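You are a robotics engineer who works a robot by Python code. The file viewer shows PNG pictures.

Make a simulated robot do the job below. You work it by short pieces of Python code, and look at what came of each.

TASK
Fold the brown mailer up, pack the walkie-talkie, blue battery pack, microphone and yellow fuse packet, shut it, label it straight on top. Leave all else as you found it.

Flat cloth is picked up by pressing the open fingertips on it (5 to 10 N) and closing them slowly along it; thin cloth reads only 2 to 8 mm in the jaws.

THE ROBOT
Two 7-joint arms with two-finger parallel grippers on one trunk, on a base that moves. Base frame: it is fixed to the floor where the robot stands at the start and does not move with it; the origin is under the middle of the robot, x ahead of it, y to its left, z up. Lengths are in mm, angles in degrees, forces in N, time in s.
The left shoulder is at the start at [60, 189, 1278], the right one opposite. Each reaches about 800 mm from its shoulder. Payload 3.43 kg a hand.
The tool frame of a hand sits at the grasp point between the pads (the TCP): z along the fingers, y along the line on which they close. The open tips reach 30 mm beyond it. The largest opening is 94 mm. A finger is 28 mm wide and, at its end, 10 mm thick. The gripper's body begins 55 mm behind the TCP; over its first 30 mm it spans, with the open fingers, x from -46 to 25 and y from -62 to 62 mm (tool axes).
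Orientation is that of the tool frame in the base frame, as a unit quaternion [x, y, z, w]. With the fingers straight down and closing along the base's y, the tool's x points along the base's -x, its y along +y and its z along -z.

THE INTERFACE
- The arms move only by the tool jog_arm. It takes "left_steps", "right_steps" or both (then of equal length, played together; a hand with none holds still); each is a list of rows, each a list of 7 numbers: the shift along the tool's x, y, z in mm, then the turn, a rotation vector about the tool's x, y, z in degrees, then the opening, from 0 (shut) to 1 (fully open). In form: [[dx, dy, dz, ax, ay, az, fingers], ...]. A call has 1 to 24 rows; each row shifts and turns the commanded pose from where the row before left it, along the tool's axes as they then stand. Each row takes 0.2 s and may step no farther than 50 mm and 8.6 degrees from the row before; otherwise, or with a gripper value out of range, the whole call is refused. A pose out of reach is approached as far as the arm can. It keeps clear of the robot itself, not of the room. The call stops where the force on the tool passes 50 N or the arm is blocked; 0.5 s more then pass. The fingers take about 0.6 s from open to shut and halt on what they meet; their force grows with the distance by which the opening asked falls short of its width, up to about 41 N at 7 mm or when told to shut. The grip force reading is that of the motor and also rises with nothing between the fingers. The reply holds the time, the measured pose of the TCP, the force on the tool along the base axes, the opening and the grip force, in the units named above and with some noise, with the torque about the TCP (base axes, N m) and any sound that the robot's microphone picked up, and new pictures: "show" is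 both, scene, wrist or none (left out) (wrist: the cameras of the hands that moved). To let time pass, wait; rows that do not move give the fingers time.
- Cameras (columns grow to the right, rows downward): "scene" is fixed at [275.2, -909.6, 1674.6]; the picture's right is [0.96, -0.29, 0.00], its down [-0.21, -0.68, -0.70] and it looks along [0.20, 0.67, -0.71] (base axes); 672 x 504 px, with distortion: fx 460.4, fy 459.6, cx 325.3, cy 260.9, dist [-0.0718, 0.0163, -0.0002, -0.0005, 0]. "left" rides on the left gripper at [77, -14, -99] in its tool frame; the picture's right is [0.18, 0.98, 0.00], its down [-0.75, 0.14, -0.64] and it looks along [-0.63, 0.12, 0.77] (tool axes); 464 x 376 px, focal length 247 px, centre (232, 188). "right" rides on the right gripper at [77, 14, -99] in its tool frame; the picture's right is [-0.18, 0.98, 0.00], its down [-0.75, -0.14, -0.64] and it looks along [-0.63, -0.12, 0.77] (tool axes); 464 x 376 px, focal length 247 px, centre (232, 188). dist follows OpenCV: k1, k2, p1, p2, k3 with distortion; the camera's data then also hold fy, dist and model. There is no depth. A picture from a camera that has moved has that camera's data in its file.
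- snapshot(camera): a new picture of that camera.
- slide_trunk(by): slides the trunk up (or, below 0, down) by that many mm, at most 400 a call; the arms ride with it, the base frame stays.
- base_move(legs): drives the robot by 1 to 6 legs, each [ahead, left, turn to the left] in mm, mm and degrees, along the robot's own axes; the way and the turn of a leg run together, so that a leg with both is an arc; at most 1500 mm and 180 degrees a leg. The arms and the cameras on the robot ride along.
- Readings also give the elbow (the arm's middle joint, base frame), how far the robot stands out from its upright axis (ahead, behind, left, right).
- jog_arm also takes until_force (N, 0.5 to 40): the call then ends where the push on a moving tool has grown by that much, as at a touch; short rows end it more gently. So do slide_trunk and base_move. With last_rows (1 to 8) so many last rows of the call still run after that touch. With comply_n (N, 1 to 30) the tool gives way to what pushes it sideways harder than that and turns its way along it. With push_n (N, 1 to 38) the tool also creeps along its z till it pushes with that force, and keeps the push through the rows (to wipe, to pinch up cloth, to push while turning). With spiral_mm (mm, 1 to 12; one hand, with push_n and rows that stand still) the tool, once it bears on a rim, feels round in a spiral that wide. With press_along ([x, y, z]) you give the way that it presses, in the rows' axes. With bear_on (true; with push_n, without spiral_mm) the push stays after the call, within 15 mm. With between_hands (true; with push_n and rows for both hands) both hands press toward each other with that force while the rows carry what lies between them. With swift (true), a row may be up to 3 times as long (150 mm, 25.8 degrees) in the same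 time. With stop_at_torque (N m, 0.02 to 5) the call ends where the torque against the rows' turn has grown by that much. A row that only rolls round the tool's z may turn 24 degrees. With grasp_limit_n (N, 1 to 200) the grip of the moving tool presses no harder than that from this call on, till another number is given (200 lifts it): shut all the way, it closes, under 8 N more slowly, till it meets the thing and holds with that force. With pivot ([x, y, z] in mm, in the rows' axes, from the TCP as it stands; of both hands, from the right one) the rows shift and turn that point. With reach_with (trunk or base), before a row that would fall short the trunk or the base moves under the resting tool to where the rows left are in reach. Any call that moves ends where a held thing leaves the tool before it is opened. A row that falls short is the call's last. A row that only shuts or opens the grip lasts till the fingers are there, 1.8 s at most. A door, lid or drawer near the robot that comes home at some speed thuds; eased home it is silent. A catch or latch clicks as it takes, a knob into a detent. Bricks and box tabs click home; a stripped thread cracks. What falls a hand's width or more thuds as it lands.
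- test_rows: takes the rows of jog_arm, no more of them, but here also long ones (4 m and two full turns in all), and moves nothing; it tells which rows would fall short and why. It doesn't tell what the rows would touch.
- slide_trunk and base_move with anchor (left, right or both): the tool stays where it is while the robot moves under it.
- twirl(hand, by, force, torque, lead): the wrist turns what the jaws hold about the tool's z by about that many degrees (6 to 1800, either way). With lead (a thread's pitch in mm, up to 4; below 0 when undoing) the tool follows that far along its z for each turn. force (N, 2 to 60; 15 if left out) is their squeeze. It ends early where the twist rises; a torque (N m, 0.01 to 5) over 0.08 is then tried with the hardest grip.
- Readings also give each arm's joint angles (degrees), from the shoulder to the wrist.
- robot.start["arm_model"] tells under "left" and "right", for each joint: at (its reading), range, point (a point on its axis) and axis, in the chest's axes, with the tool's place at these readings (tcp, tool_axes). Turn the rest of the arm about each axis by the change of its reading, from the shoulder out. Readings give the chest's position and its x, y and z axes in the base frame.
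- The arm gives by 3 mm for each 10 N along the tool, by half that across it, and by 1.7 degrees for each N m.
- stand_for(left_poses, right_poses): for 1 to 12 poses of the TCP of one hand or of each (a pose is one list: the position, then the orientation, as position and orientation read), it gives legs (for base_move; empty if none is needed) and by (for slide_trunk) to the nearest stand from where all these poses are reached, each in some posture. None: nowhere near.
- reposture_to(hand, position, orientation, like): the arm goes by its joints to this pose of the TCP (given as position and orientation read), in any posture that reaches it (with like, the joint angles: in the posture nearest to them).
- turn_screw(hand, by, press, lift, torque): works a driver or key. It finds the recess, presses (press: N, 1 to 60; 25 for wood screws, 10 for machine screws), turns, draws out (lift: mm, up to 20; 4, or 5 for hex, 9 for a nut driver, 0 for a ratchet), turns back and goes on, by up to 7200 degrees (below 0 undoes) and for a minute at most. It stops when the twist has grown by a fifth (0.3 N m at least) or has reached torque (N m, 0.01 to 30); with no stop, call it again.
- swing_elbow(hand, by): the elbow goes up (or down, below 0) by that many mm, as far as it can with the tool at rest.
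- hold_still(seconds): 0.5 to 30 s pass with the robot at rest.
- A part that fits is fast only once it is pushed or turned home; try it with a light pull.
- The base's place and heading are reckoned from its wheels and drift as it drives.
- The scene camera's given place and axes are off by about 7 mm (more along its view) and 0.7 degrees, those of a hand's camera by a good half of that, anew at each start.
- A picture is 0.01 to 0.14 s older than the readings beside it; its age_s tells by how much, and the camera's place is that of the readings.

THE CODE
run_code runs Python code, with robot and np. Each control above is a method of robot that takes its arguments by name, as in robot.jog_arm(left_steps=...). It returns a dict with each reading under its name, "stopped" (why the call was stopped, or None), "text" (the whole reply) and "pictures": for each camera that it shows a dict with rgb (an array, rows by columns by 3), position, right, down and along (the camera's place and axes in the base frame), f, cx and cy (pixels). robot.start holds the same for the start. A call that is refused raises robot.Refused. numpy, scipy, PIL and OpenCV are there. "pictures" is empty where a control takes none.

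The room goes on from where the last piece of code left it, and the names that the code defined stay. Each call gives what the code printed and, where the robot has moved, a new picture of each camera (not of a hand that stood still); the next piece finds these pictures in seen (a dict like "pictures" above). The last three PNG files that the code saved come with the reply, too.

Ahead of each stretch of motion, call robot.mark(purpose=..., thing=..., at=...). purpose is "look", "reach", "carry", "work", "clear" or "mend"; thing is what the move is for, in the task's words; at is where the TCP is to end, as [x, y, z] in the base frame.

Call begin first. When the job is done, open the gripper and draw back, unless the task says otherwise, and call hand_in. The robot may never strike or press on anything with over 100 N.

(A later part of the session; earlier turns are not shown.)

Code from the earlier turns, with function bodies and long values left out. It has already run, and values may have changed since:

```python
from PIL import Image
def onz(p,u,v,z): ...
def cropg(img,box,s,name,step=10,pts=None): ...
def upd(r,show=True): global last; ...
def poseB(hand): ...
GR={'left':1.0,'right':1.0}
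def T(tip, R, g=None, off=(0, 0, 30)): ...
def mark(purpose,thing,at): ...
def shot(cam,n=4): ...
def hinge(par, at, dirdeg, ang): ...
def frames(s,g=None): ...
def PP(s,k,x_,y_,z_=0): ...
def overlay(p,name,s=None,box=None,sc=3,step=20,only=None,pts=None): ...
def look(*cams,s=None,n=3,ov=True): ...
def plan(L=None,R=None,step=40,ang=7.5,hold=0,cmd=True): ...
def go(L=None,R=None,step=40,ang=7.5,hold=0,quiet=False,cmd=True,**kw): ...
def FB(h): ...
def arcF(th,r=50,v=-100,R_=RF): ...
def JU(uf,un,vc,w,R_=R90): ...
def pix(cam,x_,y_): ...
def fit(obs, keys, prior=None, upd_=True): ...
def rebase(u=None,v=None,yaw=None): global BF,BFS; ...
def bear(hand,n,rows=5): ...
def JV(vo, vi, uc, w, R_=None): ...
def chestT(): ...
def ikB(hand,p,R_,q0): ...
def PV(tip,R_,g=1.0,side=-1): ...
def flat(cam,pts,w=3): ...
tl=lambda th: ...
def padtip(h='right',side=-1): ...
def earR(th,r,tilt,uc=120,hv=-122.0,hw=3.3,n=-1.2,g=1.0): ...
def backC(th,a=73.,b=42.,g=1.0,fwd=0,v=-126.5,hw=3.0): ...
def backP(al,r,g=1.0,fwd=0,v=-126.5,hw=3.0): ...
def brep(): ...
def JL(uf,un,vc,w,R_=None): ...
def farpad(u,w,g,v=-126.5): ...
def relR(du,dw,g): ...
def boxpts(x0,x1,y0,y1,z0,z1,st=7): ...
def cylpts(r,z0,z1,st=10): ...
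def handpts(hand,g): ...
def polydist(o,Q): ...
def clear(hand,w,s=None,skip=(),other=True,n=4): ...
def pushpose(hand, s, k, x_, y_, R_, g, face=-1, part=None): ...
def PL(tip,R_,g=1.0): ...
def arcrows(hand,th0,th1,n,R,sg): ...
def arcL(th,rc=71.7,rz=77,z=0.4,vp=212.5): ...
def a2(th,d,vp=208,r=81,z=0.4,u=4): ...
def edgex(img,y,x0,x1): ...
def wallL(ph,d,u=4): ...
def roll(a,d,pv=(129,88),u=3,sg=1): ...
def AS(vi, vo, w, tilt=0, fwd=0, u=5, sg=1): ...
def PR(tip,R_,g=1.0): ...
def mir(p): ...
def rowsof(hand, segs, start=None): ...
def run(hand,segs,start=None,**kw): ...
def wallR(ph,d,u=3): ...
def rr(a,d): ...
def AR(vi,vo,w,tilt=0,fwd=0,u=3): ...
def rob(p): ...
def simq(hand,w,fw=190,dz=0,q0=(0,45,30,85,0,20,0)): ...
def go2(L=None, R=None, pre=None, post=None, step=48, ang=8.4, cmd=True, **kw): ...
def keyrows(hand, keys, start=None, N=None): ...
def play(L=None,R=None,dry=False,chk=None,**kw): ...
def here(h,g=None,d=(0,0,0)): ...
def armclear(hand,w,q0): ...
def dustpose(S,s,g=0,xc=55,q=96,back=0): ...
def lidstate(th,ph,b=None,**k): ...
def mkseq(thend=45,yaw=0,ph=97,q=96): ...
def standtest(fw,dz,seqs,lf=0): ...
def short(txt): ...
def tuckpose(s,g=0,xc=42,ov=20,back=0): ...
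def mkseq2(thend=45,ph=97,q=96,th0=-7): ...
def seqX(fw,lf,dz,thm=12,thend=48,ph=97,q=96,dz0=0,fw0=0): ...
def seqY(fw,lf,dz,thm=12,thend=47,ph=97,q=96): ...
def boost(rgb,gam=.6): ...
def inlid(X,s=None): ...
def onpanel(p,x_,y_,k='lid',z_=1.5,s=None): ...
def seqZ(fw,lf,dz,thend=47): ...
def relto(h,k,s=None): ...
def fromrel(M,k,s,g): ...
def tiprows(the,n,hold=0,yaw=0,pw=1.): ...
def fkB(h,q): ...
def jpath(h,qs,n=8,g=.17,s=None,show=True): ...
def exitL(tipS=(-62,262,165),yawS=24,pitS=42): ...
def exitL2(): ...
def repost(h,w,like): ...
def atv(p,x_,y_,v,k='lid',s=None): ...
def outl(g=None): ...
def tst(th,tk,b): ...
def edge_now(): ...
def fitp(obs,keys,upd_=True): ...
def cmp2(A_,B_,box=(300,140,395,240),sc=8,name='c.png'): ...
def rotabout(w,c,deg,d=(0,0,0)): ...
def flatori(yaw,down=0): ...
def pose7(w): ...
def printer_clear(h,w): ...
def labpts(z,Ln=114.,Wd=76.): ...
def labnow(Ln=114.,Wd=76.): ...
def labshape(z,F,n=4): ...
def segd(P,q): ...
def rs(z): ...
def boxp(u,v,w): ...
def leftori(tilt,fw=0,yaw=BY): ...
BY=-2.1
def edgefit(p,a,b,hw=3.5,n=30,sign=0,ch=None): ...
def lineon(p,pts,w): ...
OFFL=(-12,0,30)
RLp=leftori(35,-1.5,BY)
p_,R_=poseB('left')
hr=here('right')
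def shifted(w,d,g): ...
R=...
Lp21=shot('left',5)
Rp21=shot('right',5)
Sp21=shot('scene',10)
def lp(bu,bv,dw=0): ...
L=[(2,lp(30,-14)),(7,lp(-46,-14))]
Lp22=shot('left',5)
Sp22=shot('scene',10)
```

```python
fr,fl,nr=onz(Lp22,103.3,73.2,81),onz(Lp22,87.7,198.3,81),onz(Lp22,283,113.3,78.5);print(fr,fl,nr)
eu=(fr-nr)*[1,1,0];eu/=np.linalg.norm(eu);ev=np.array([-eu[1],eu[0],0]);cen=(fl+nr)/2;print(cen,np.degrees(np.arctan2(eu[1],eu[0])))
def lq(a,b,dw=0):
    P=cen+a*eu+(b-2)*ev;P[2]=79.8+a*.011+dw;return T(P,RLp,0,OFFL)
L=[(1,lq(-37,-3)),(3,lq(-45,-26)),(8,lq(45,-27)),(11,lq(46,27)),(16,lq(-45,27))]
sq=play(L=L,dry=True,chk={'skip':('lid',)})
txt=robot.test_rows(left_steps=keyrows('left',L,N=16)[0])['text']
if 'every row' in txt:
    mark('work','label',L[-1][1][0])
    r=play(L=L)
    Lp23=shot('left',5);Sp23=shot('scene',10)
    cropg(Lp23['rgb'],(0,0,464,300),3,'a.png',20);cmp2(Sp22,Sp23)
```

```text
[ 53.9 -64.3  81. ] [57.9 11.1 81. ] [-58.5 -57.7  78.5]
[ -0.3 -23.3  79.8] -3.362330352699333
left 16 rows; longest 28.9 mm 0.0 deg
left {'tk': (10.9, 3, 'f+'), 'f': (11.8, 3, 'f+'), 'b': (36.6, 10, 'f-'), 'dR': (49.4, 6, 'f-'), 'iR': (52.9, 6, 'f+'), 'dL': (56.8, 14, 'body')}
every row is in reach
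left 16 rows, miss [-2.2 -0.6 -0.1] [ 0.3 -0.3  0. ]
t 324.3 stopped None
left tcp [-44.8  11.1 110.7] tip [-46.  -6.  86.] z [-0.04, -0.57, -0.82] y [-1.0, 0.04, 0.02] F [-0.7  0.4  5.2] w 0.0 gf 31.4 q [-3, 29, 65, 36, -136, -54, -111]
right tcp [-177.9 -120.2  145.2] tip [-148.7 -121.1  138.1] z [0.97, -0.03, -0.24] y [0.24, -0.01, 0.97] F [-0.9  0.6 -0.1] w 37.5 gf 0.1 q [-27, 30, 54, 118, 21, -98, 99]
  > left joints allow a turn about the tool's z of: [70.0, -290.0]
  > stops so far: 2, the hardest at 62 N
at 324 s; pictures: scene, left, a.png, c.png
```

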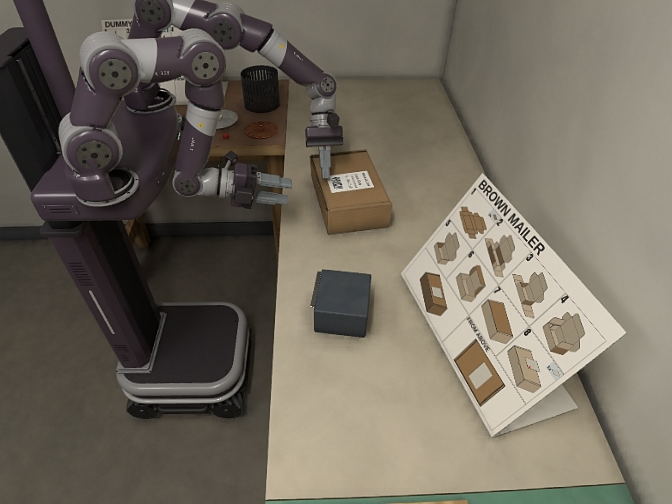

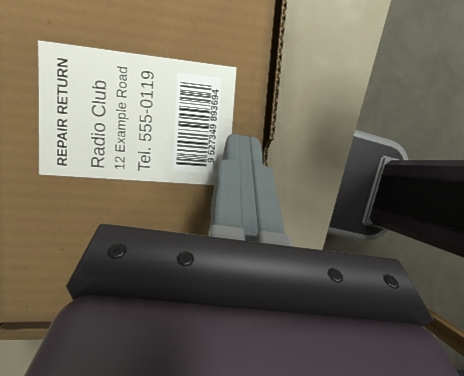

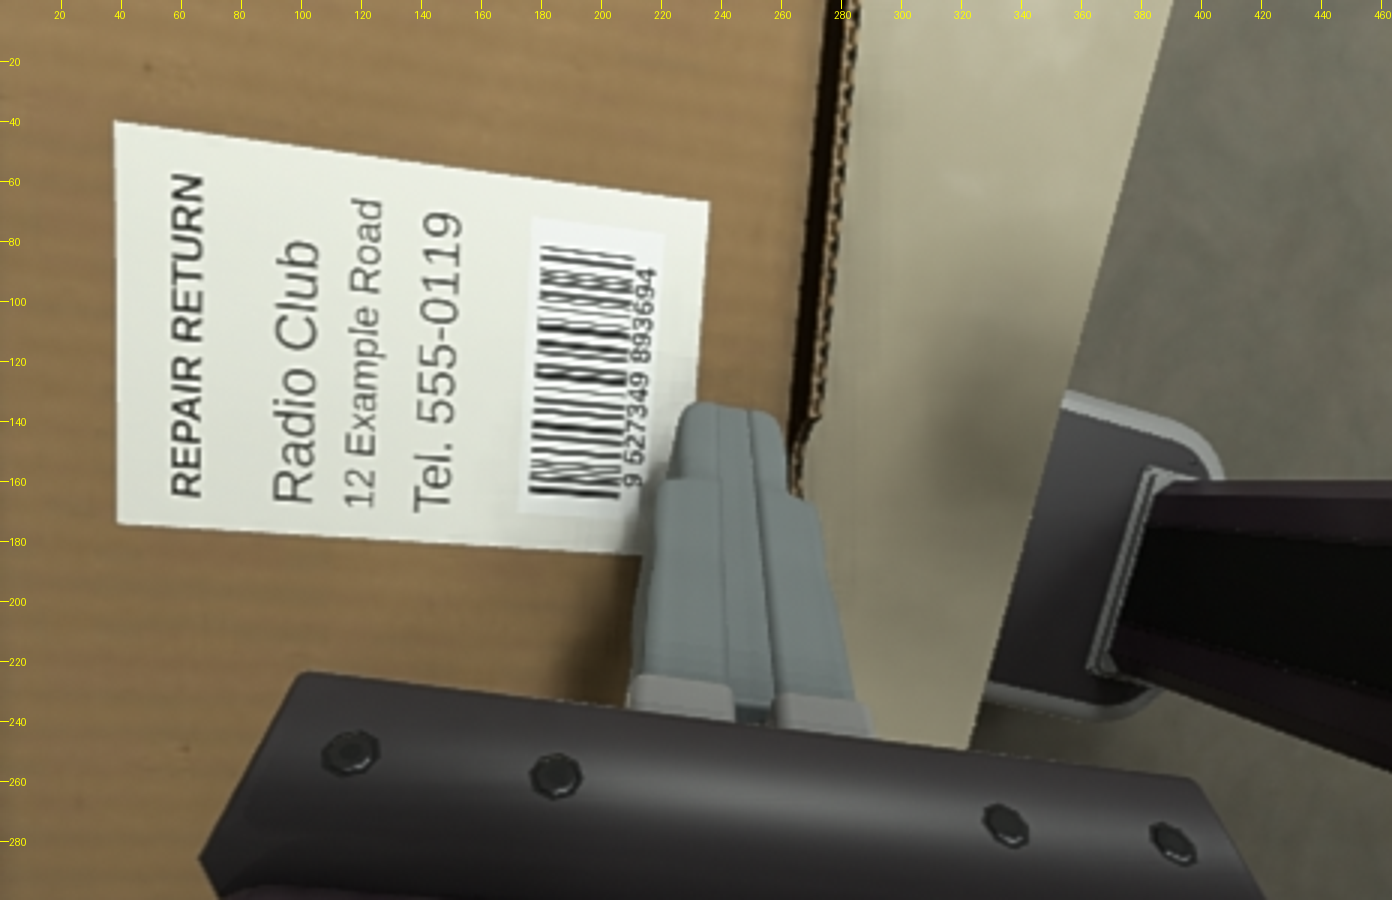

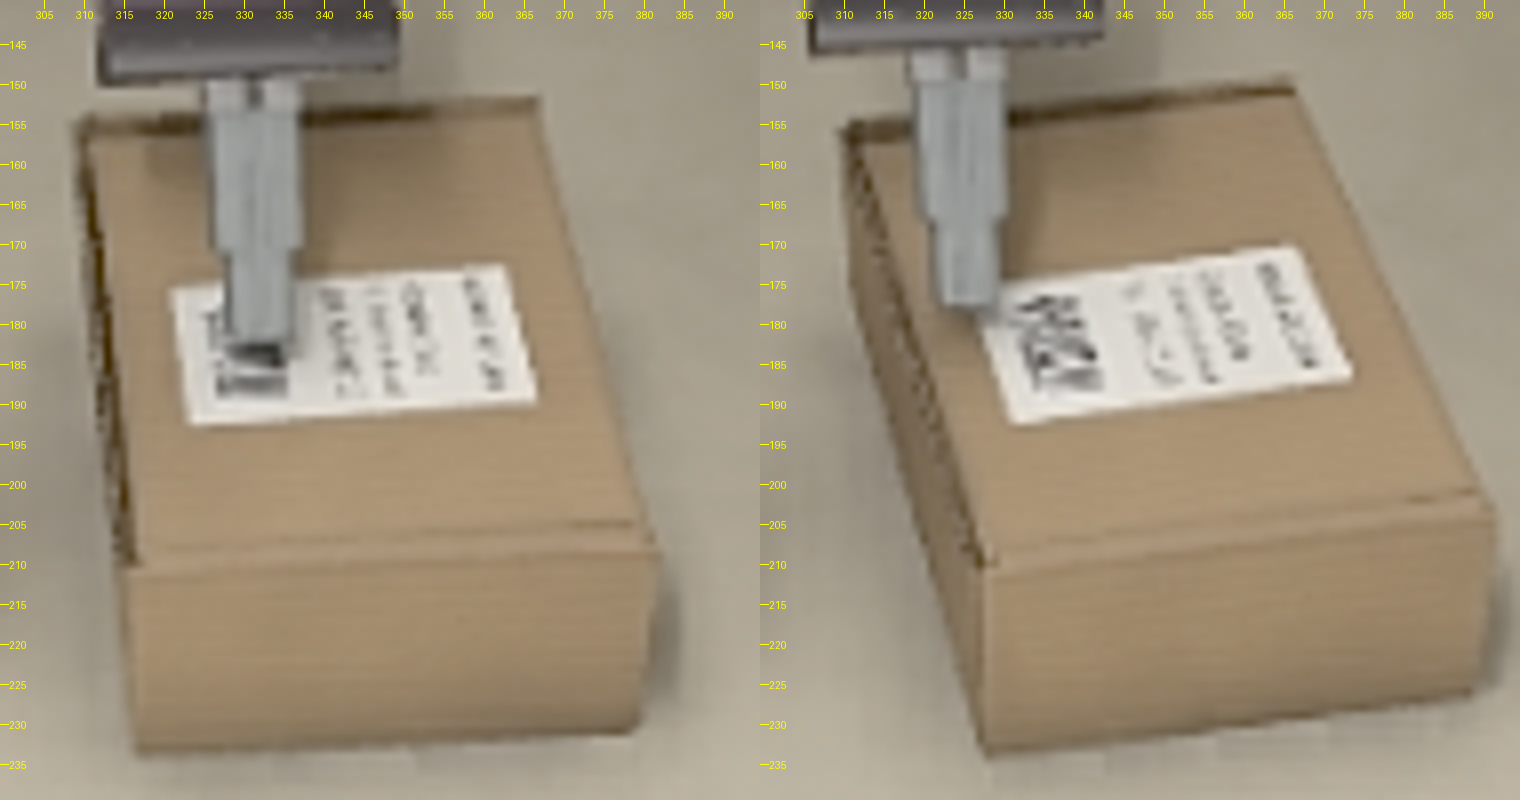

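```python
L=[(1,here('left',0,(0,1,12))),(3,here('left',.3,(0,22,75))),(7,T((-40,115,255),leftori(35,4,BY),1))]
R=[(7,T((-150,-215,215),flatori(-6,22),1))]
sq=play(L,R,dry=True,chk={'skip':('lid',)})
pl={h:keyrows(h,w,N=7)[0] for h,w in (('left',L),('right',R))}
if 'every row' in robot.test_rows(left_steps=pl['left'],right_steps=pl['right'])['text']:
    mark('clear','brown mailer',L[-1][1][0])
    r=play(L,R)
    Lp24=shot('left',5);Rp24=shot('right',5);Sp24=shot('scene',10)
    cropg(Lp24['rgb'],(0,0,464,300),3,'a.png',20);cropg(Rp24['rgb'],(0,0,464,300),3,'b.png',20);cropg(Sp24['rgb'],(290,135,410,245),10,'c.png',5)
```

```text
left 7 rows; longest 37.5 mm 1.4 deg
right 7 rows; longest 17.4 mm 1.3 deg
left {'f': (18.6, 1, 'f+'), 'tk': (19.0, 1, 'f+'), 'pL': (132.0, 5, 'f+'), 'iL': (147.6, 6, 'f+')}
right {'f': (92.9, 1, 'f-'), 'sR': (94.6, 1, 'f-'), 'tk': (95.5, 1, 'f-'), 'eFR': (100.4, 2, 'f-'), 'pR': (106.5, 3, 'f-')}
every row is in reach
left 7 rows, miss [-1.5 -0.4  5.1] [ 0.4  0.3 -0.2]
right 7 rows, miss [0.2 1.1 2.1] [0.2 0.1 0.4]
t 326.1 stopped None
left tcp [-42.6 131.9 284.6] tip [-41.7 114.8 260. ] z [0.03, -0.57, -0.82] y [-1.0, 0.04, -0.06] F [ 0.6 -0.7  0. ] w 93.8 gf 0.0 q [13, 7, 63, 42, -144, -74, -112]
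right tcp [-177.5 -210.9  228.3] tip [-149.8 -213.6  217. ] z [0.92, -0.09, -0.38] y [0.38, -0.04, 0.93] F [-0.6  0.1  0.1] w 93.8 gf 0.1 q [1, 8, 41, 138, -2, -74, 90]
  > left joints allow a turn about the tool's z of: [60.0, -290.0]
  > right joints allow a turn about the tool's z of: [80.0, -260.0]
  > stops so far: 2, the hardest at 62 N
at 326 s; pictures: scene, right, left, a.png, b.png, c.png
```

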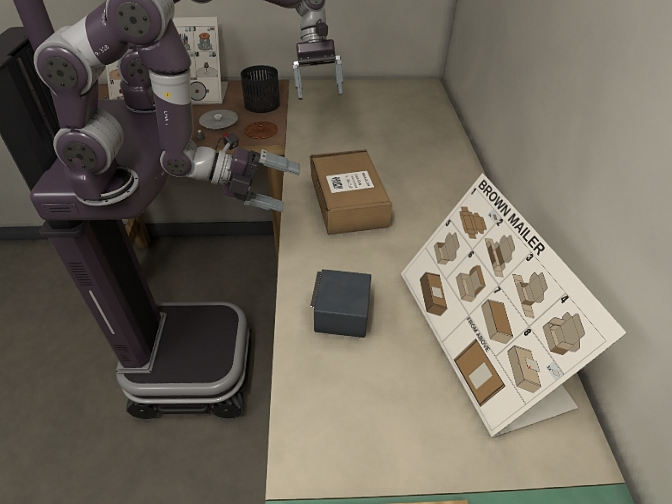

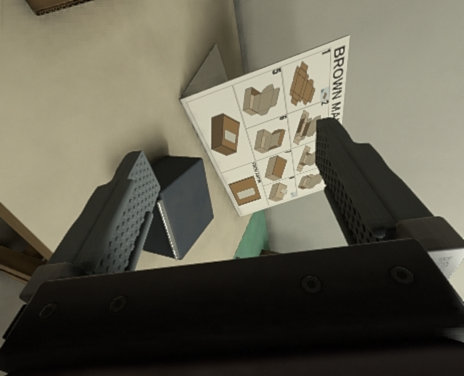

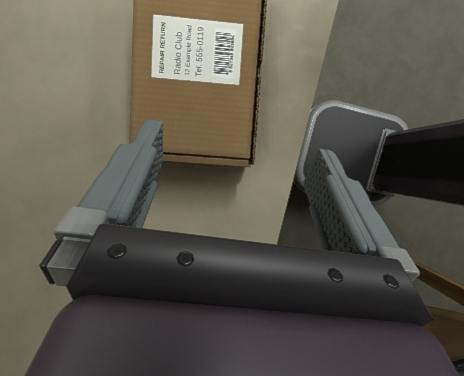

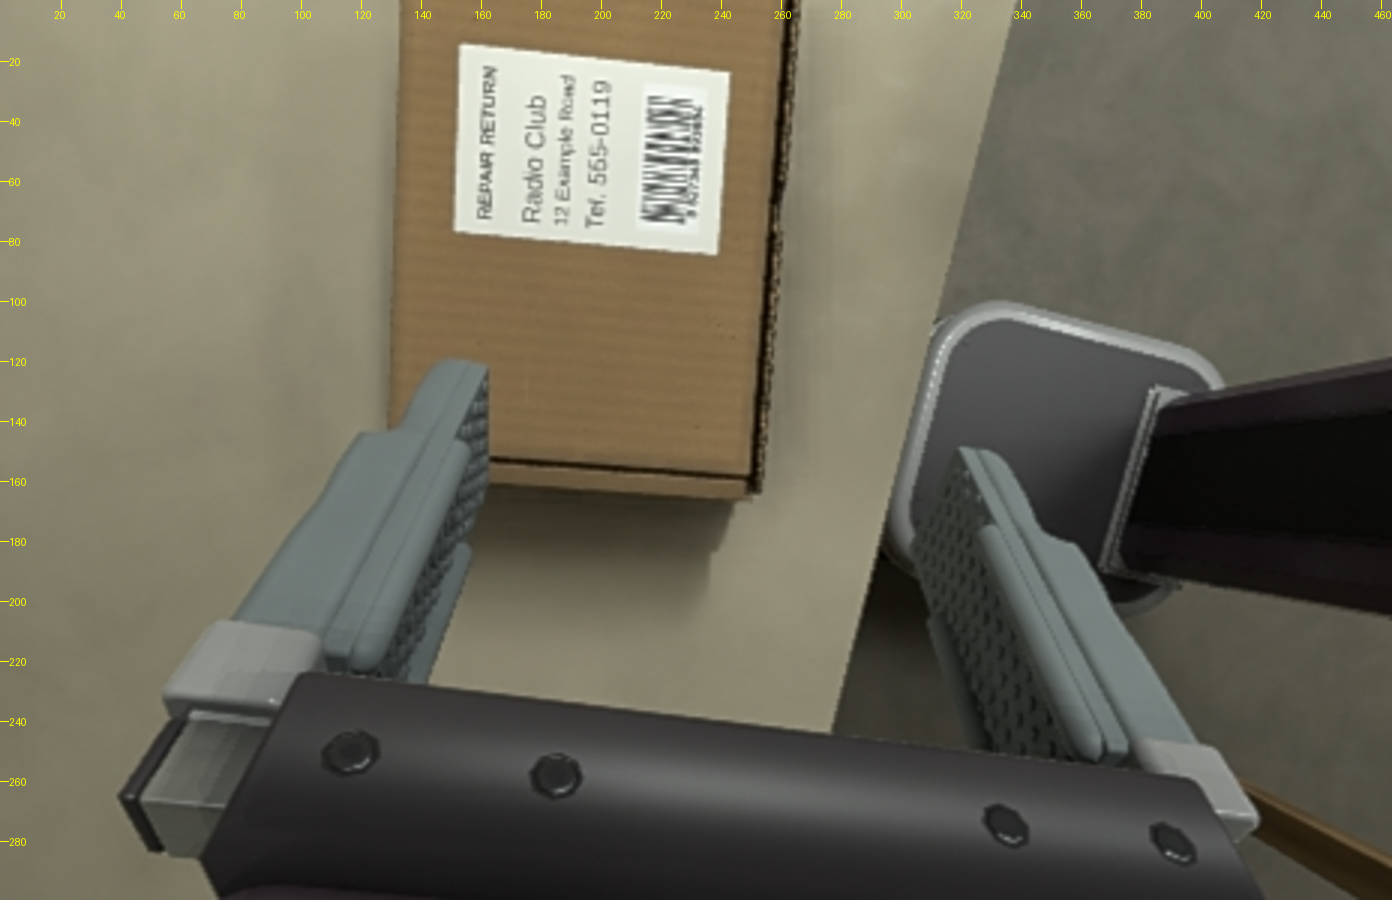

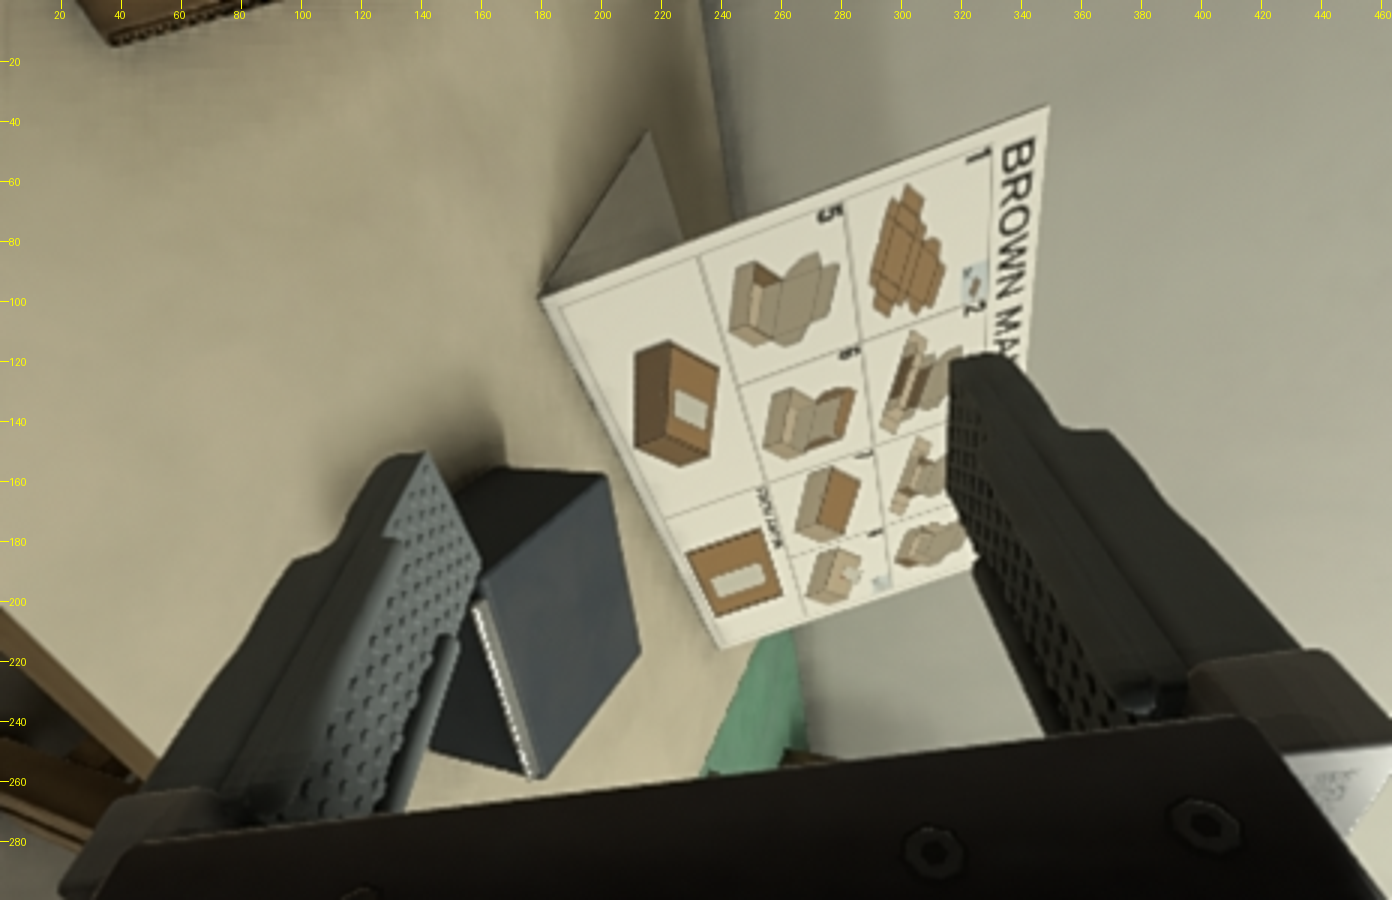

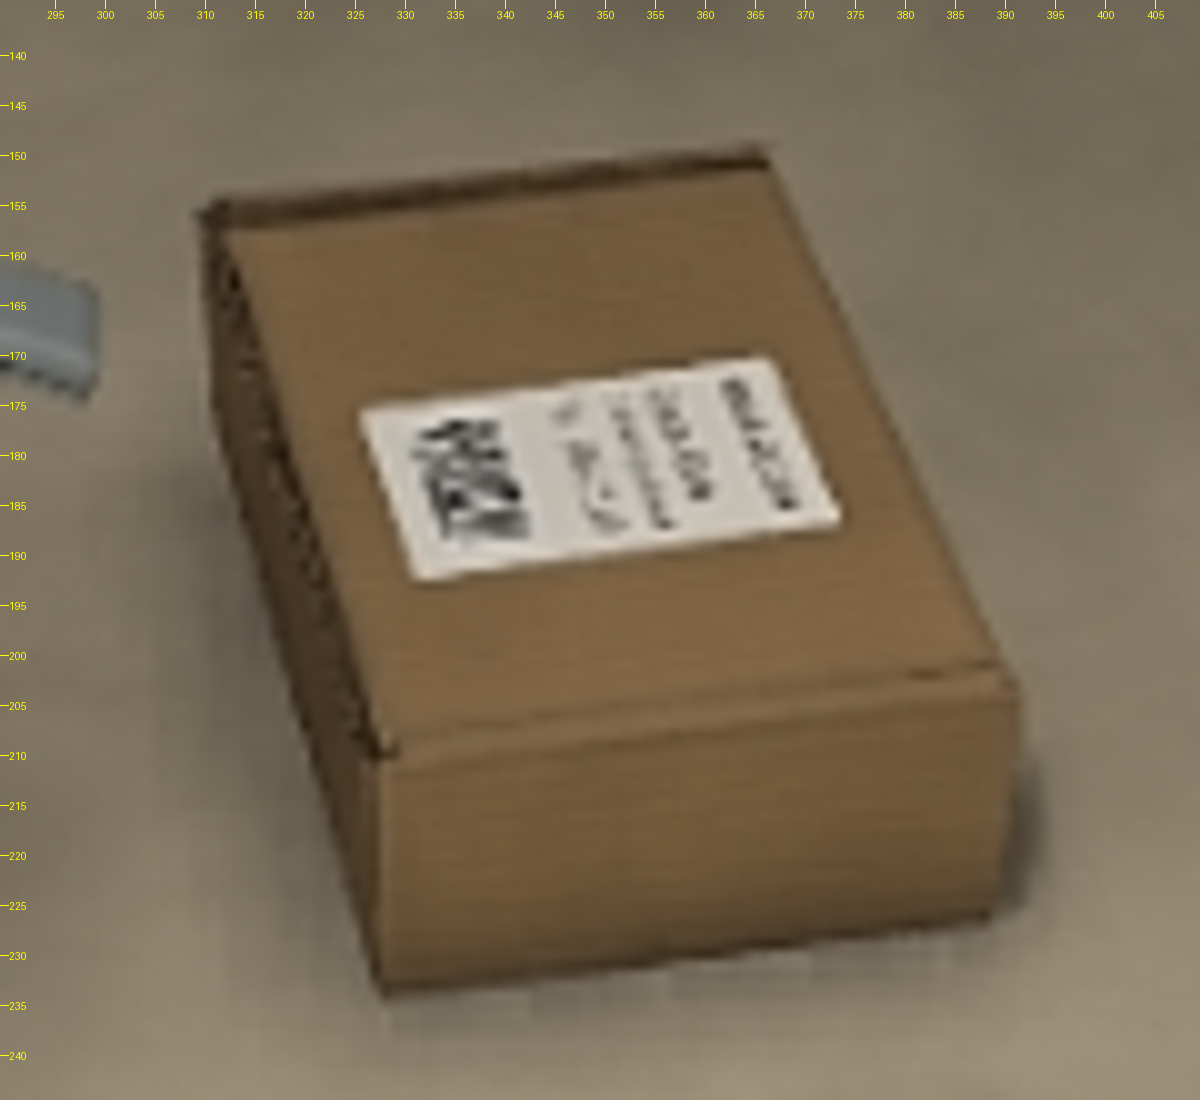

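```python
r=upd(robot.hold_still(seconds=5))
Lp25=shot('left',6);Sp25=shot('scene',10)
print('change in box area',np.abs(np.asarray(Sp25['rgb'],float)-np.asarray(Sp24['rgb'],float))[145:240,305:395].max())
print('label far',lineon(Lp25,edgefit(Lp25,(152.3,14),(150.5,76.5),2.5),81))
print('label near',lineon(Lp25,edgefit(Lp25,(242.7,23.5),(238.5,84.3),2.5),78.5))
print('label left',lineon(Lp25,edgefit(Lp25,(150.5,76.5),(238.5,84.3),2.5),80))
print('box back',lineon(Lp25,edgefit(Lp25,(132.7,2),(128.5,140),3,ch=(1,-1,0)),81.5))
print('lid front',lineon(Lp25,edgefit(Lp25,(259.5,3),(249,155),2),77.5))
p0=robot.start['pictures']['scene']['rgb']
im=Image.new('RGB',(1344,504));im.paste(Image.fromarray(np.asarray(p0).astype(np.uint8)),(0,0));im.paste(Image.fromarray(np.asarray(Sp25['rgb']).astype(np.uint8)),(672,0));im.save('a.png')
cmp2(Sp24,Sp25,(300,140,398,240))
```

```text
t 331.1 stopped None
left tcp [-42.3 131.6 284.4] tip [-41.2 114.5 259.8] z [0.04, -0.57, -0.82] y [-1.0, 0.04, -0.07] F [ 0.6  0.3 -0.8] w 93.8 gf 0.1 q [13, 7, 63, 42, -144, -73, -112]
right tcp [-177.4 -210.9  228. ] tip [-149.8 -213.7  216.6] z [0.92, -0.09, -0.38] y [0.38, -0.04, 0.93] F [-0.5  0.  -0.8] w 93.8 gf 0.1 q [1, 8, 41, 138, -2, -74, 90]
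  > stops so far: 2, the hardest at 62 N
change in box area 3.0
label far (array([ 73.4, -16.2]), np.float64(2.89), 0.18)
label near (array([-40.1, -21.8]), np.float64(2.79), 0.18)
label left (array([15.5, 19. ]), np.float64(2.21), 0.19)
box back (array([96.6, 18.6]), np.float64(2.64), 0.21)
lid front (array([-62.9,   5.6]), np.float64(2.59), 0.11)
at 331 s; pictures: scene, a.png, c.png
```

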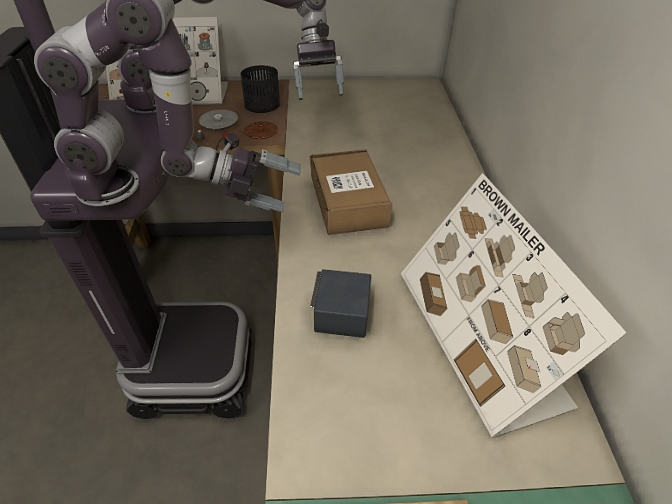

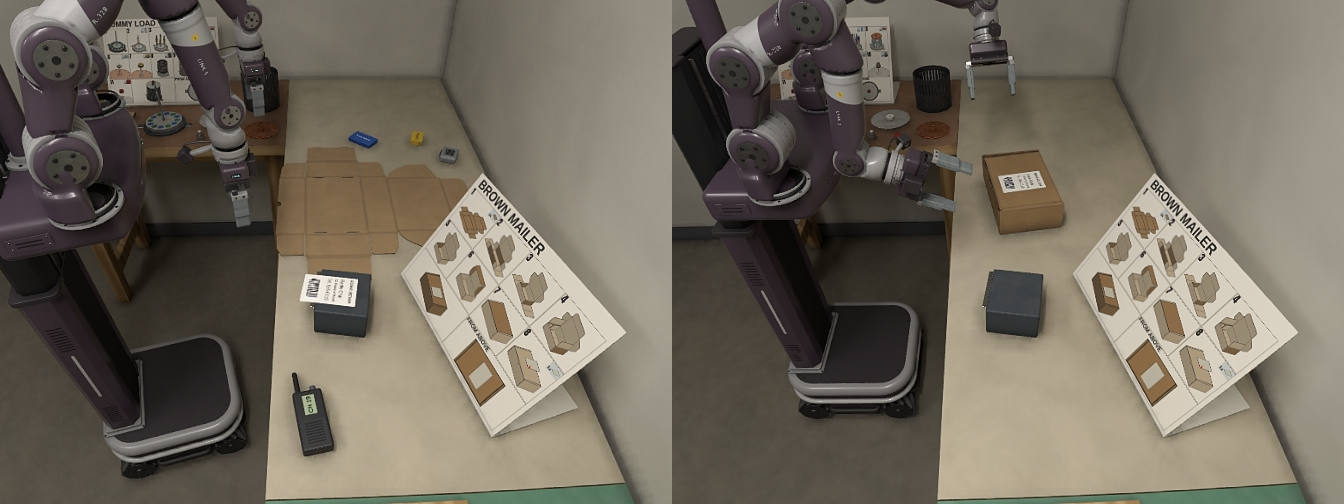

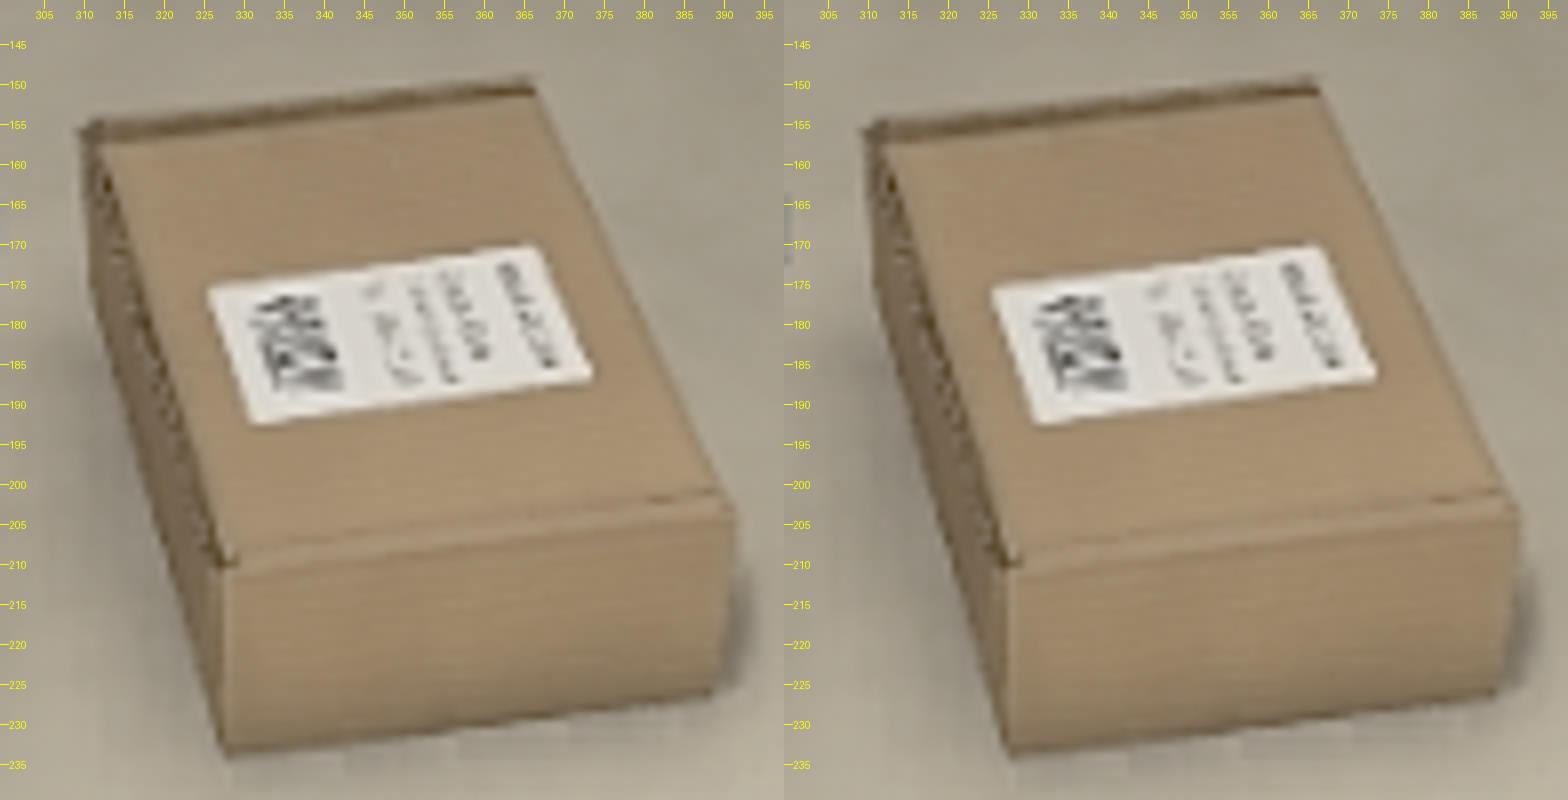

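```python
from PIL import Image
r = robot.snapshot(camera="scene")
p = r["pictures"]["scene"]["rgb"]
im = Image.fromarray(np.asarray(p).astype("uint8"))
im.resize((im.width*2, im.height*2), Image.LANCZOS).save("final_scene.png")
print(r["text"][:1200])
```

```text
taken
at 331 s; pictures: final_scene.png
```

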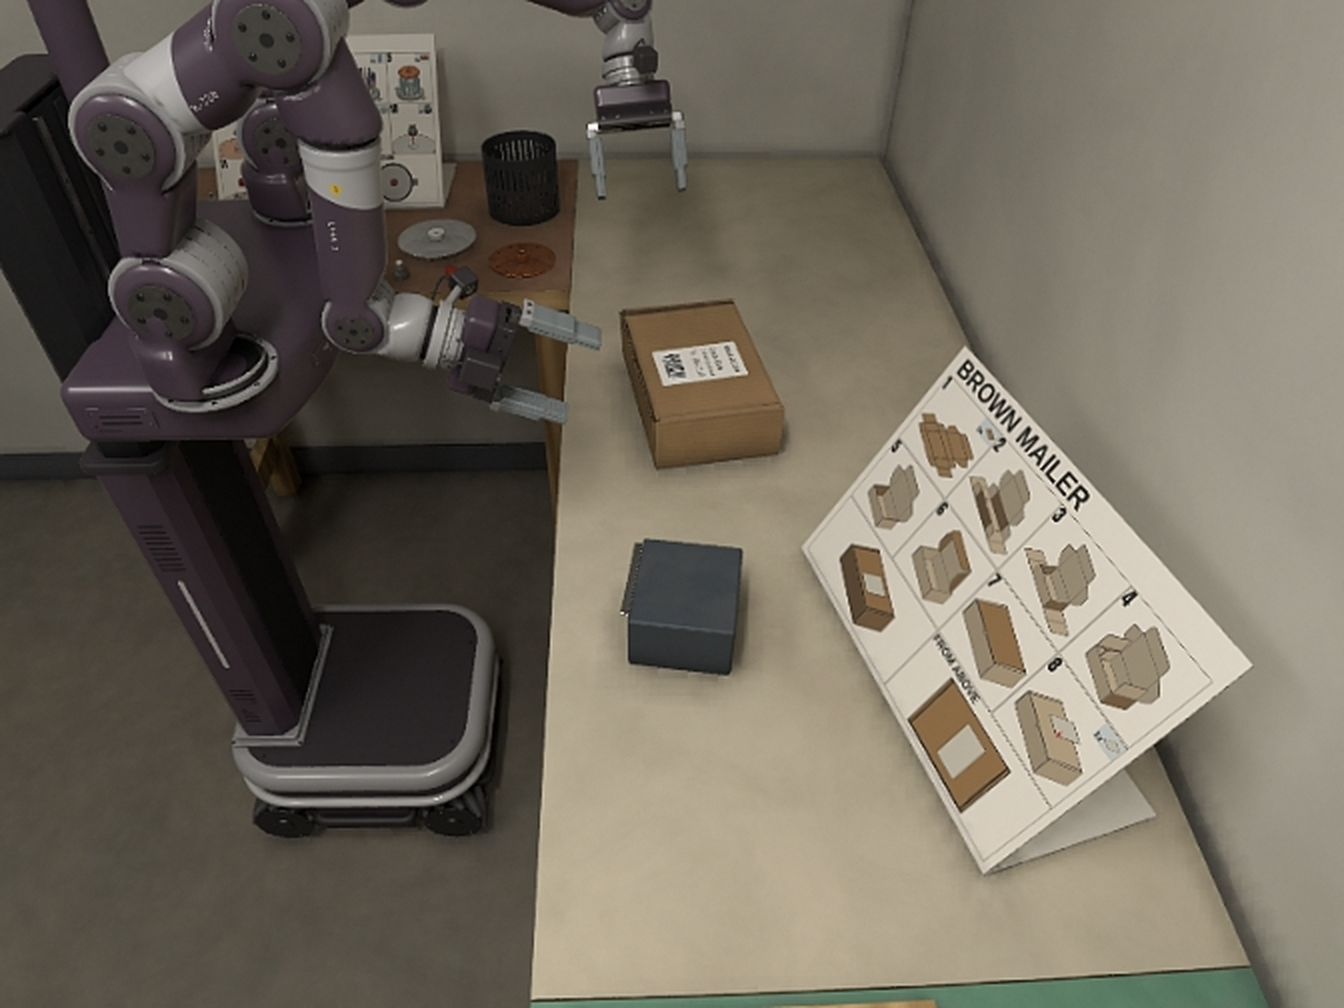

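Request:
hand_in()

```text
Handed in.
```

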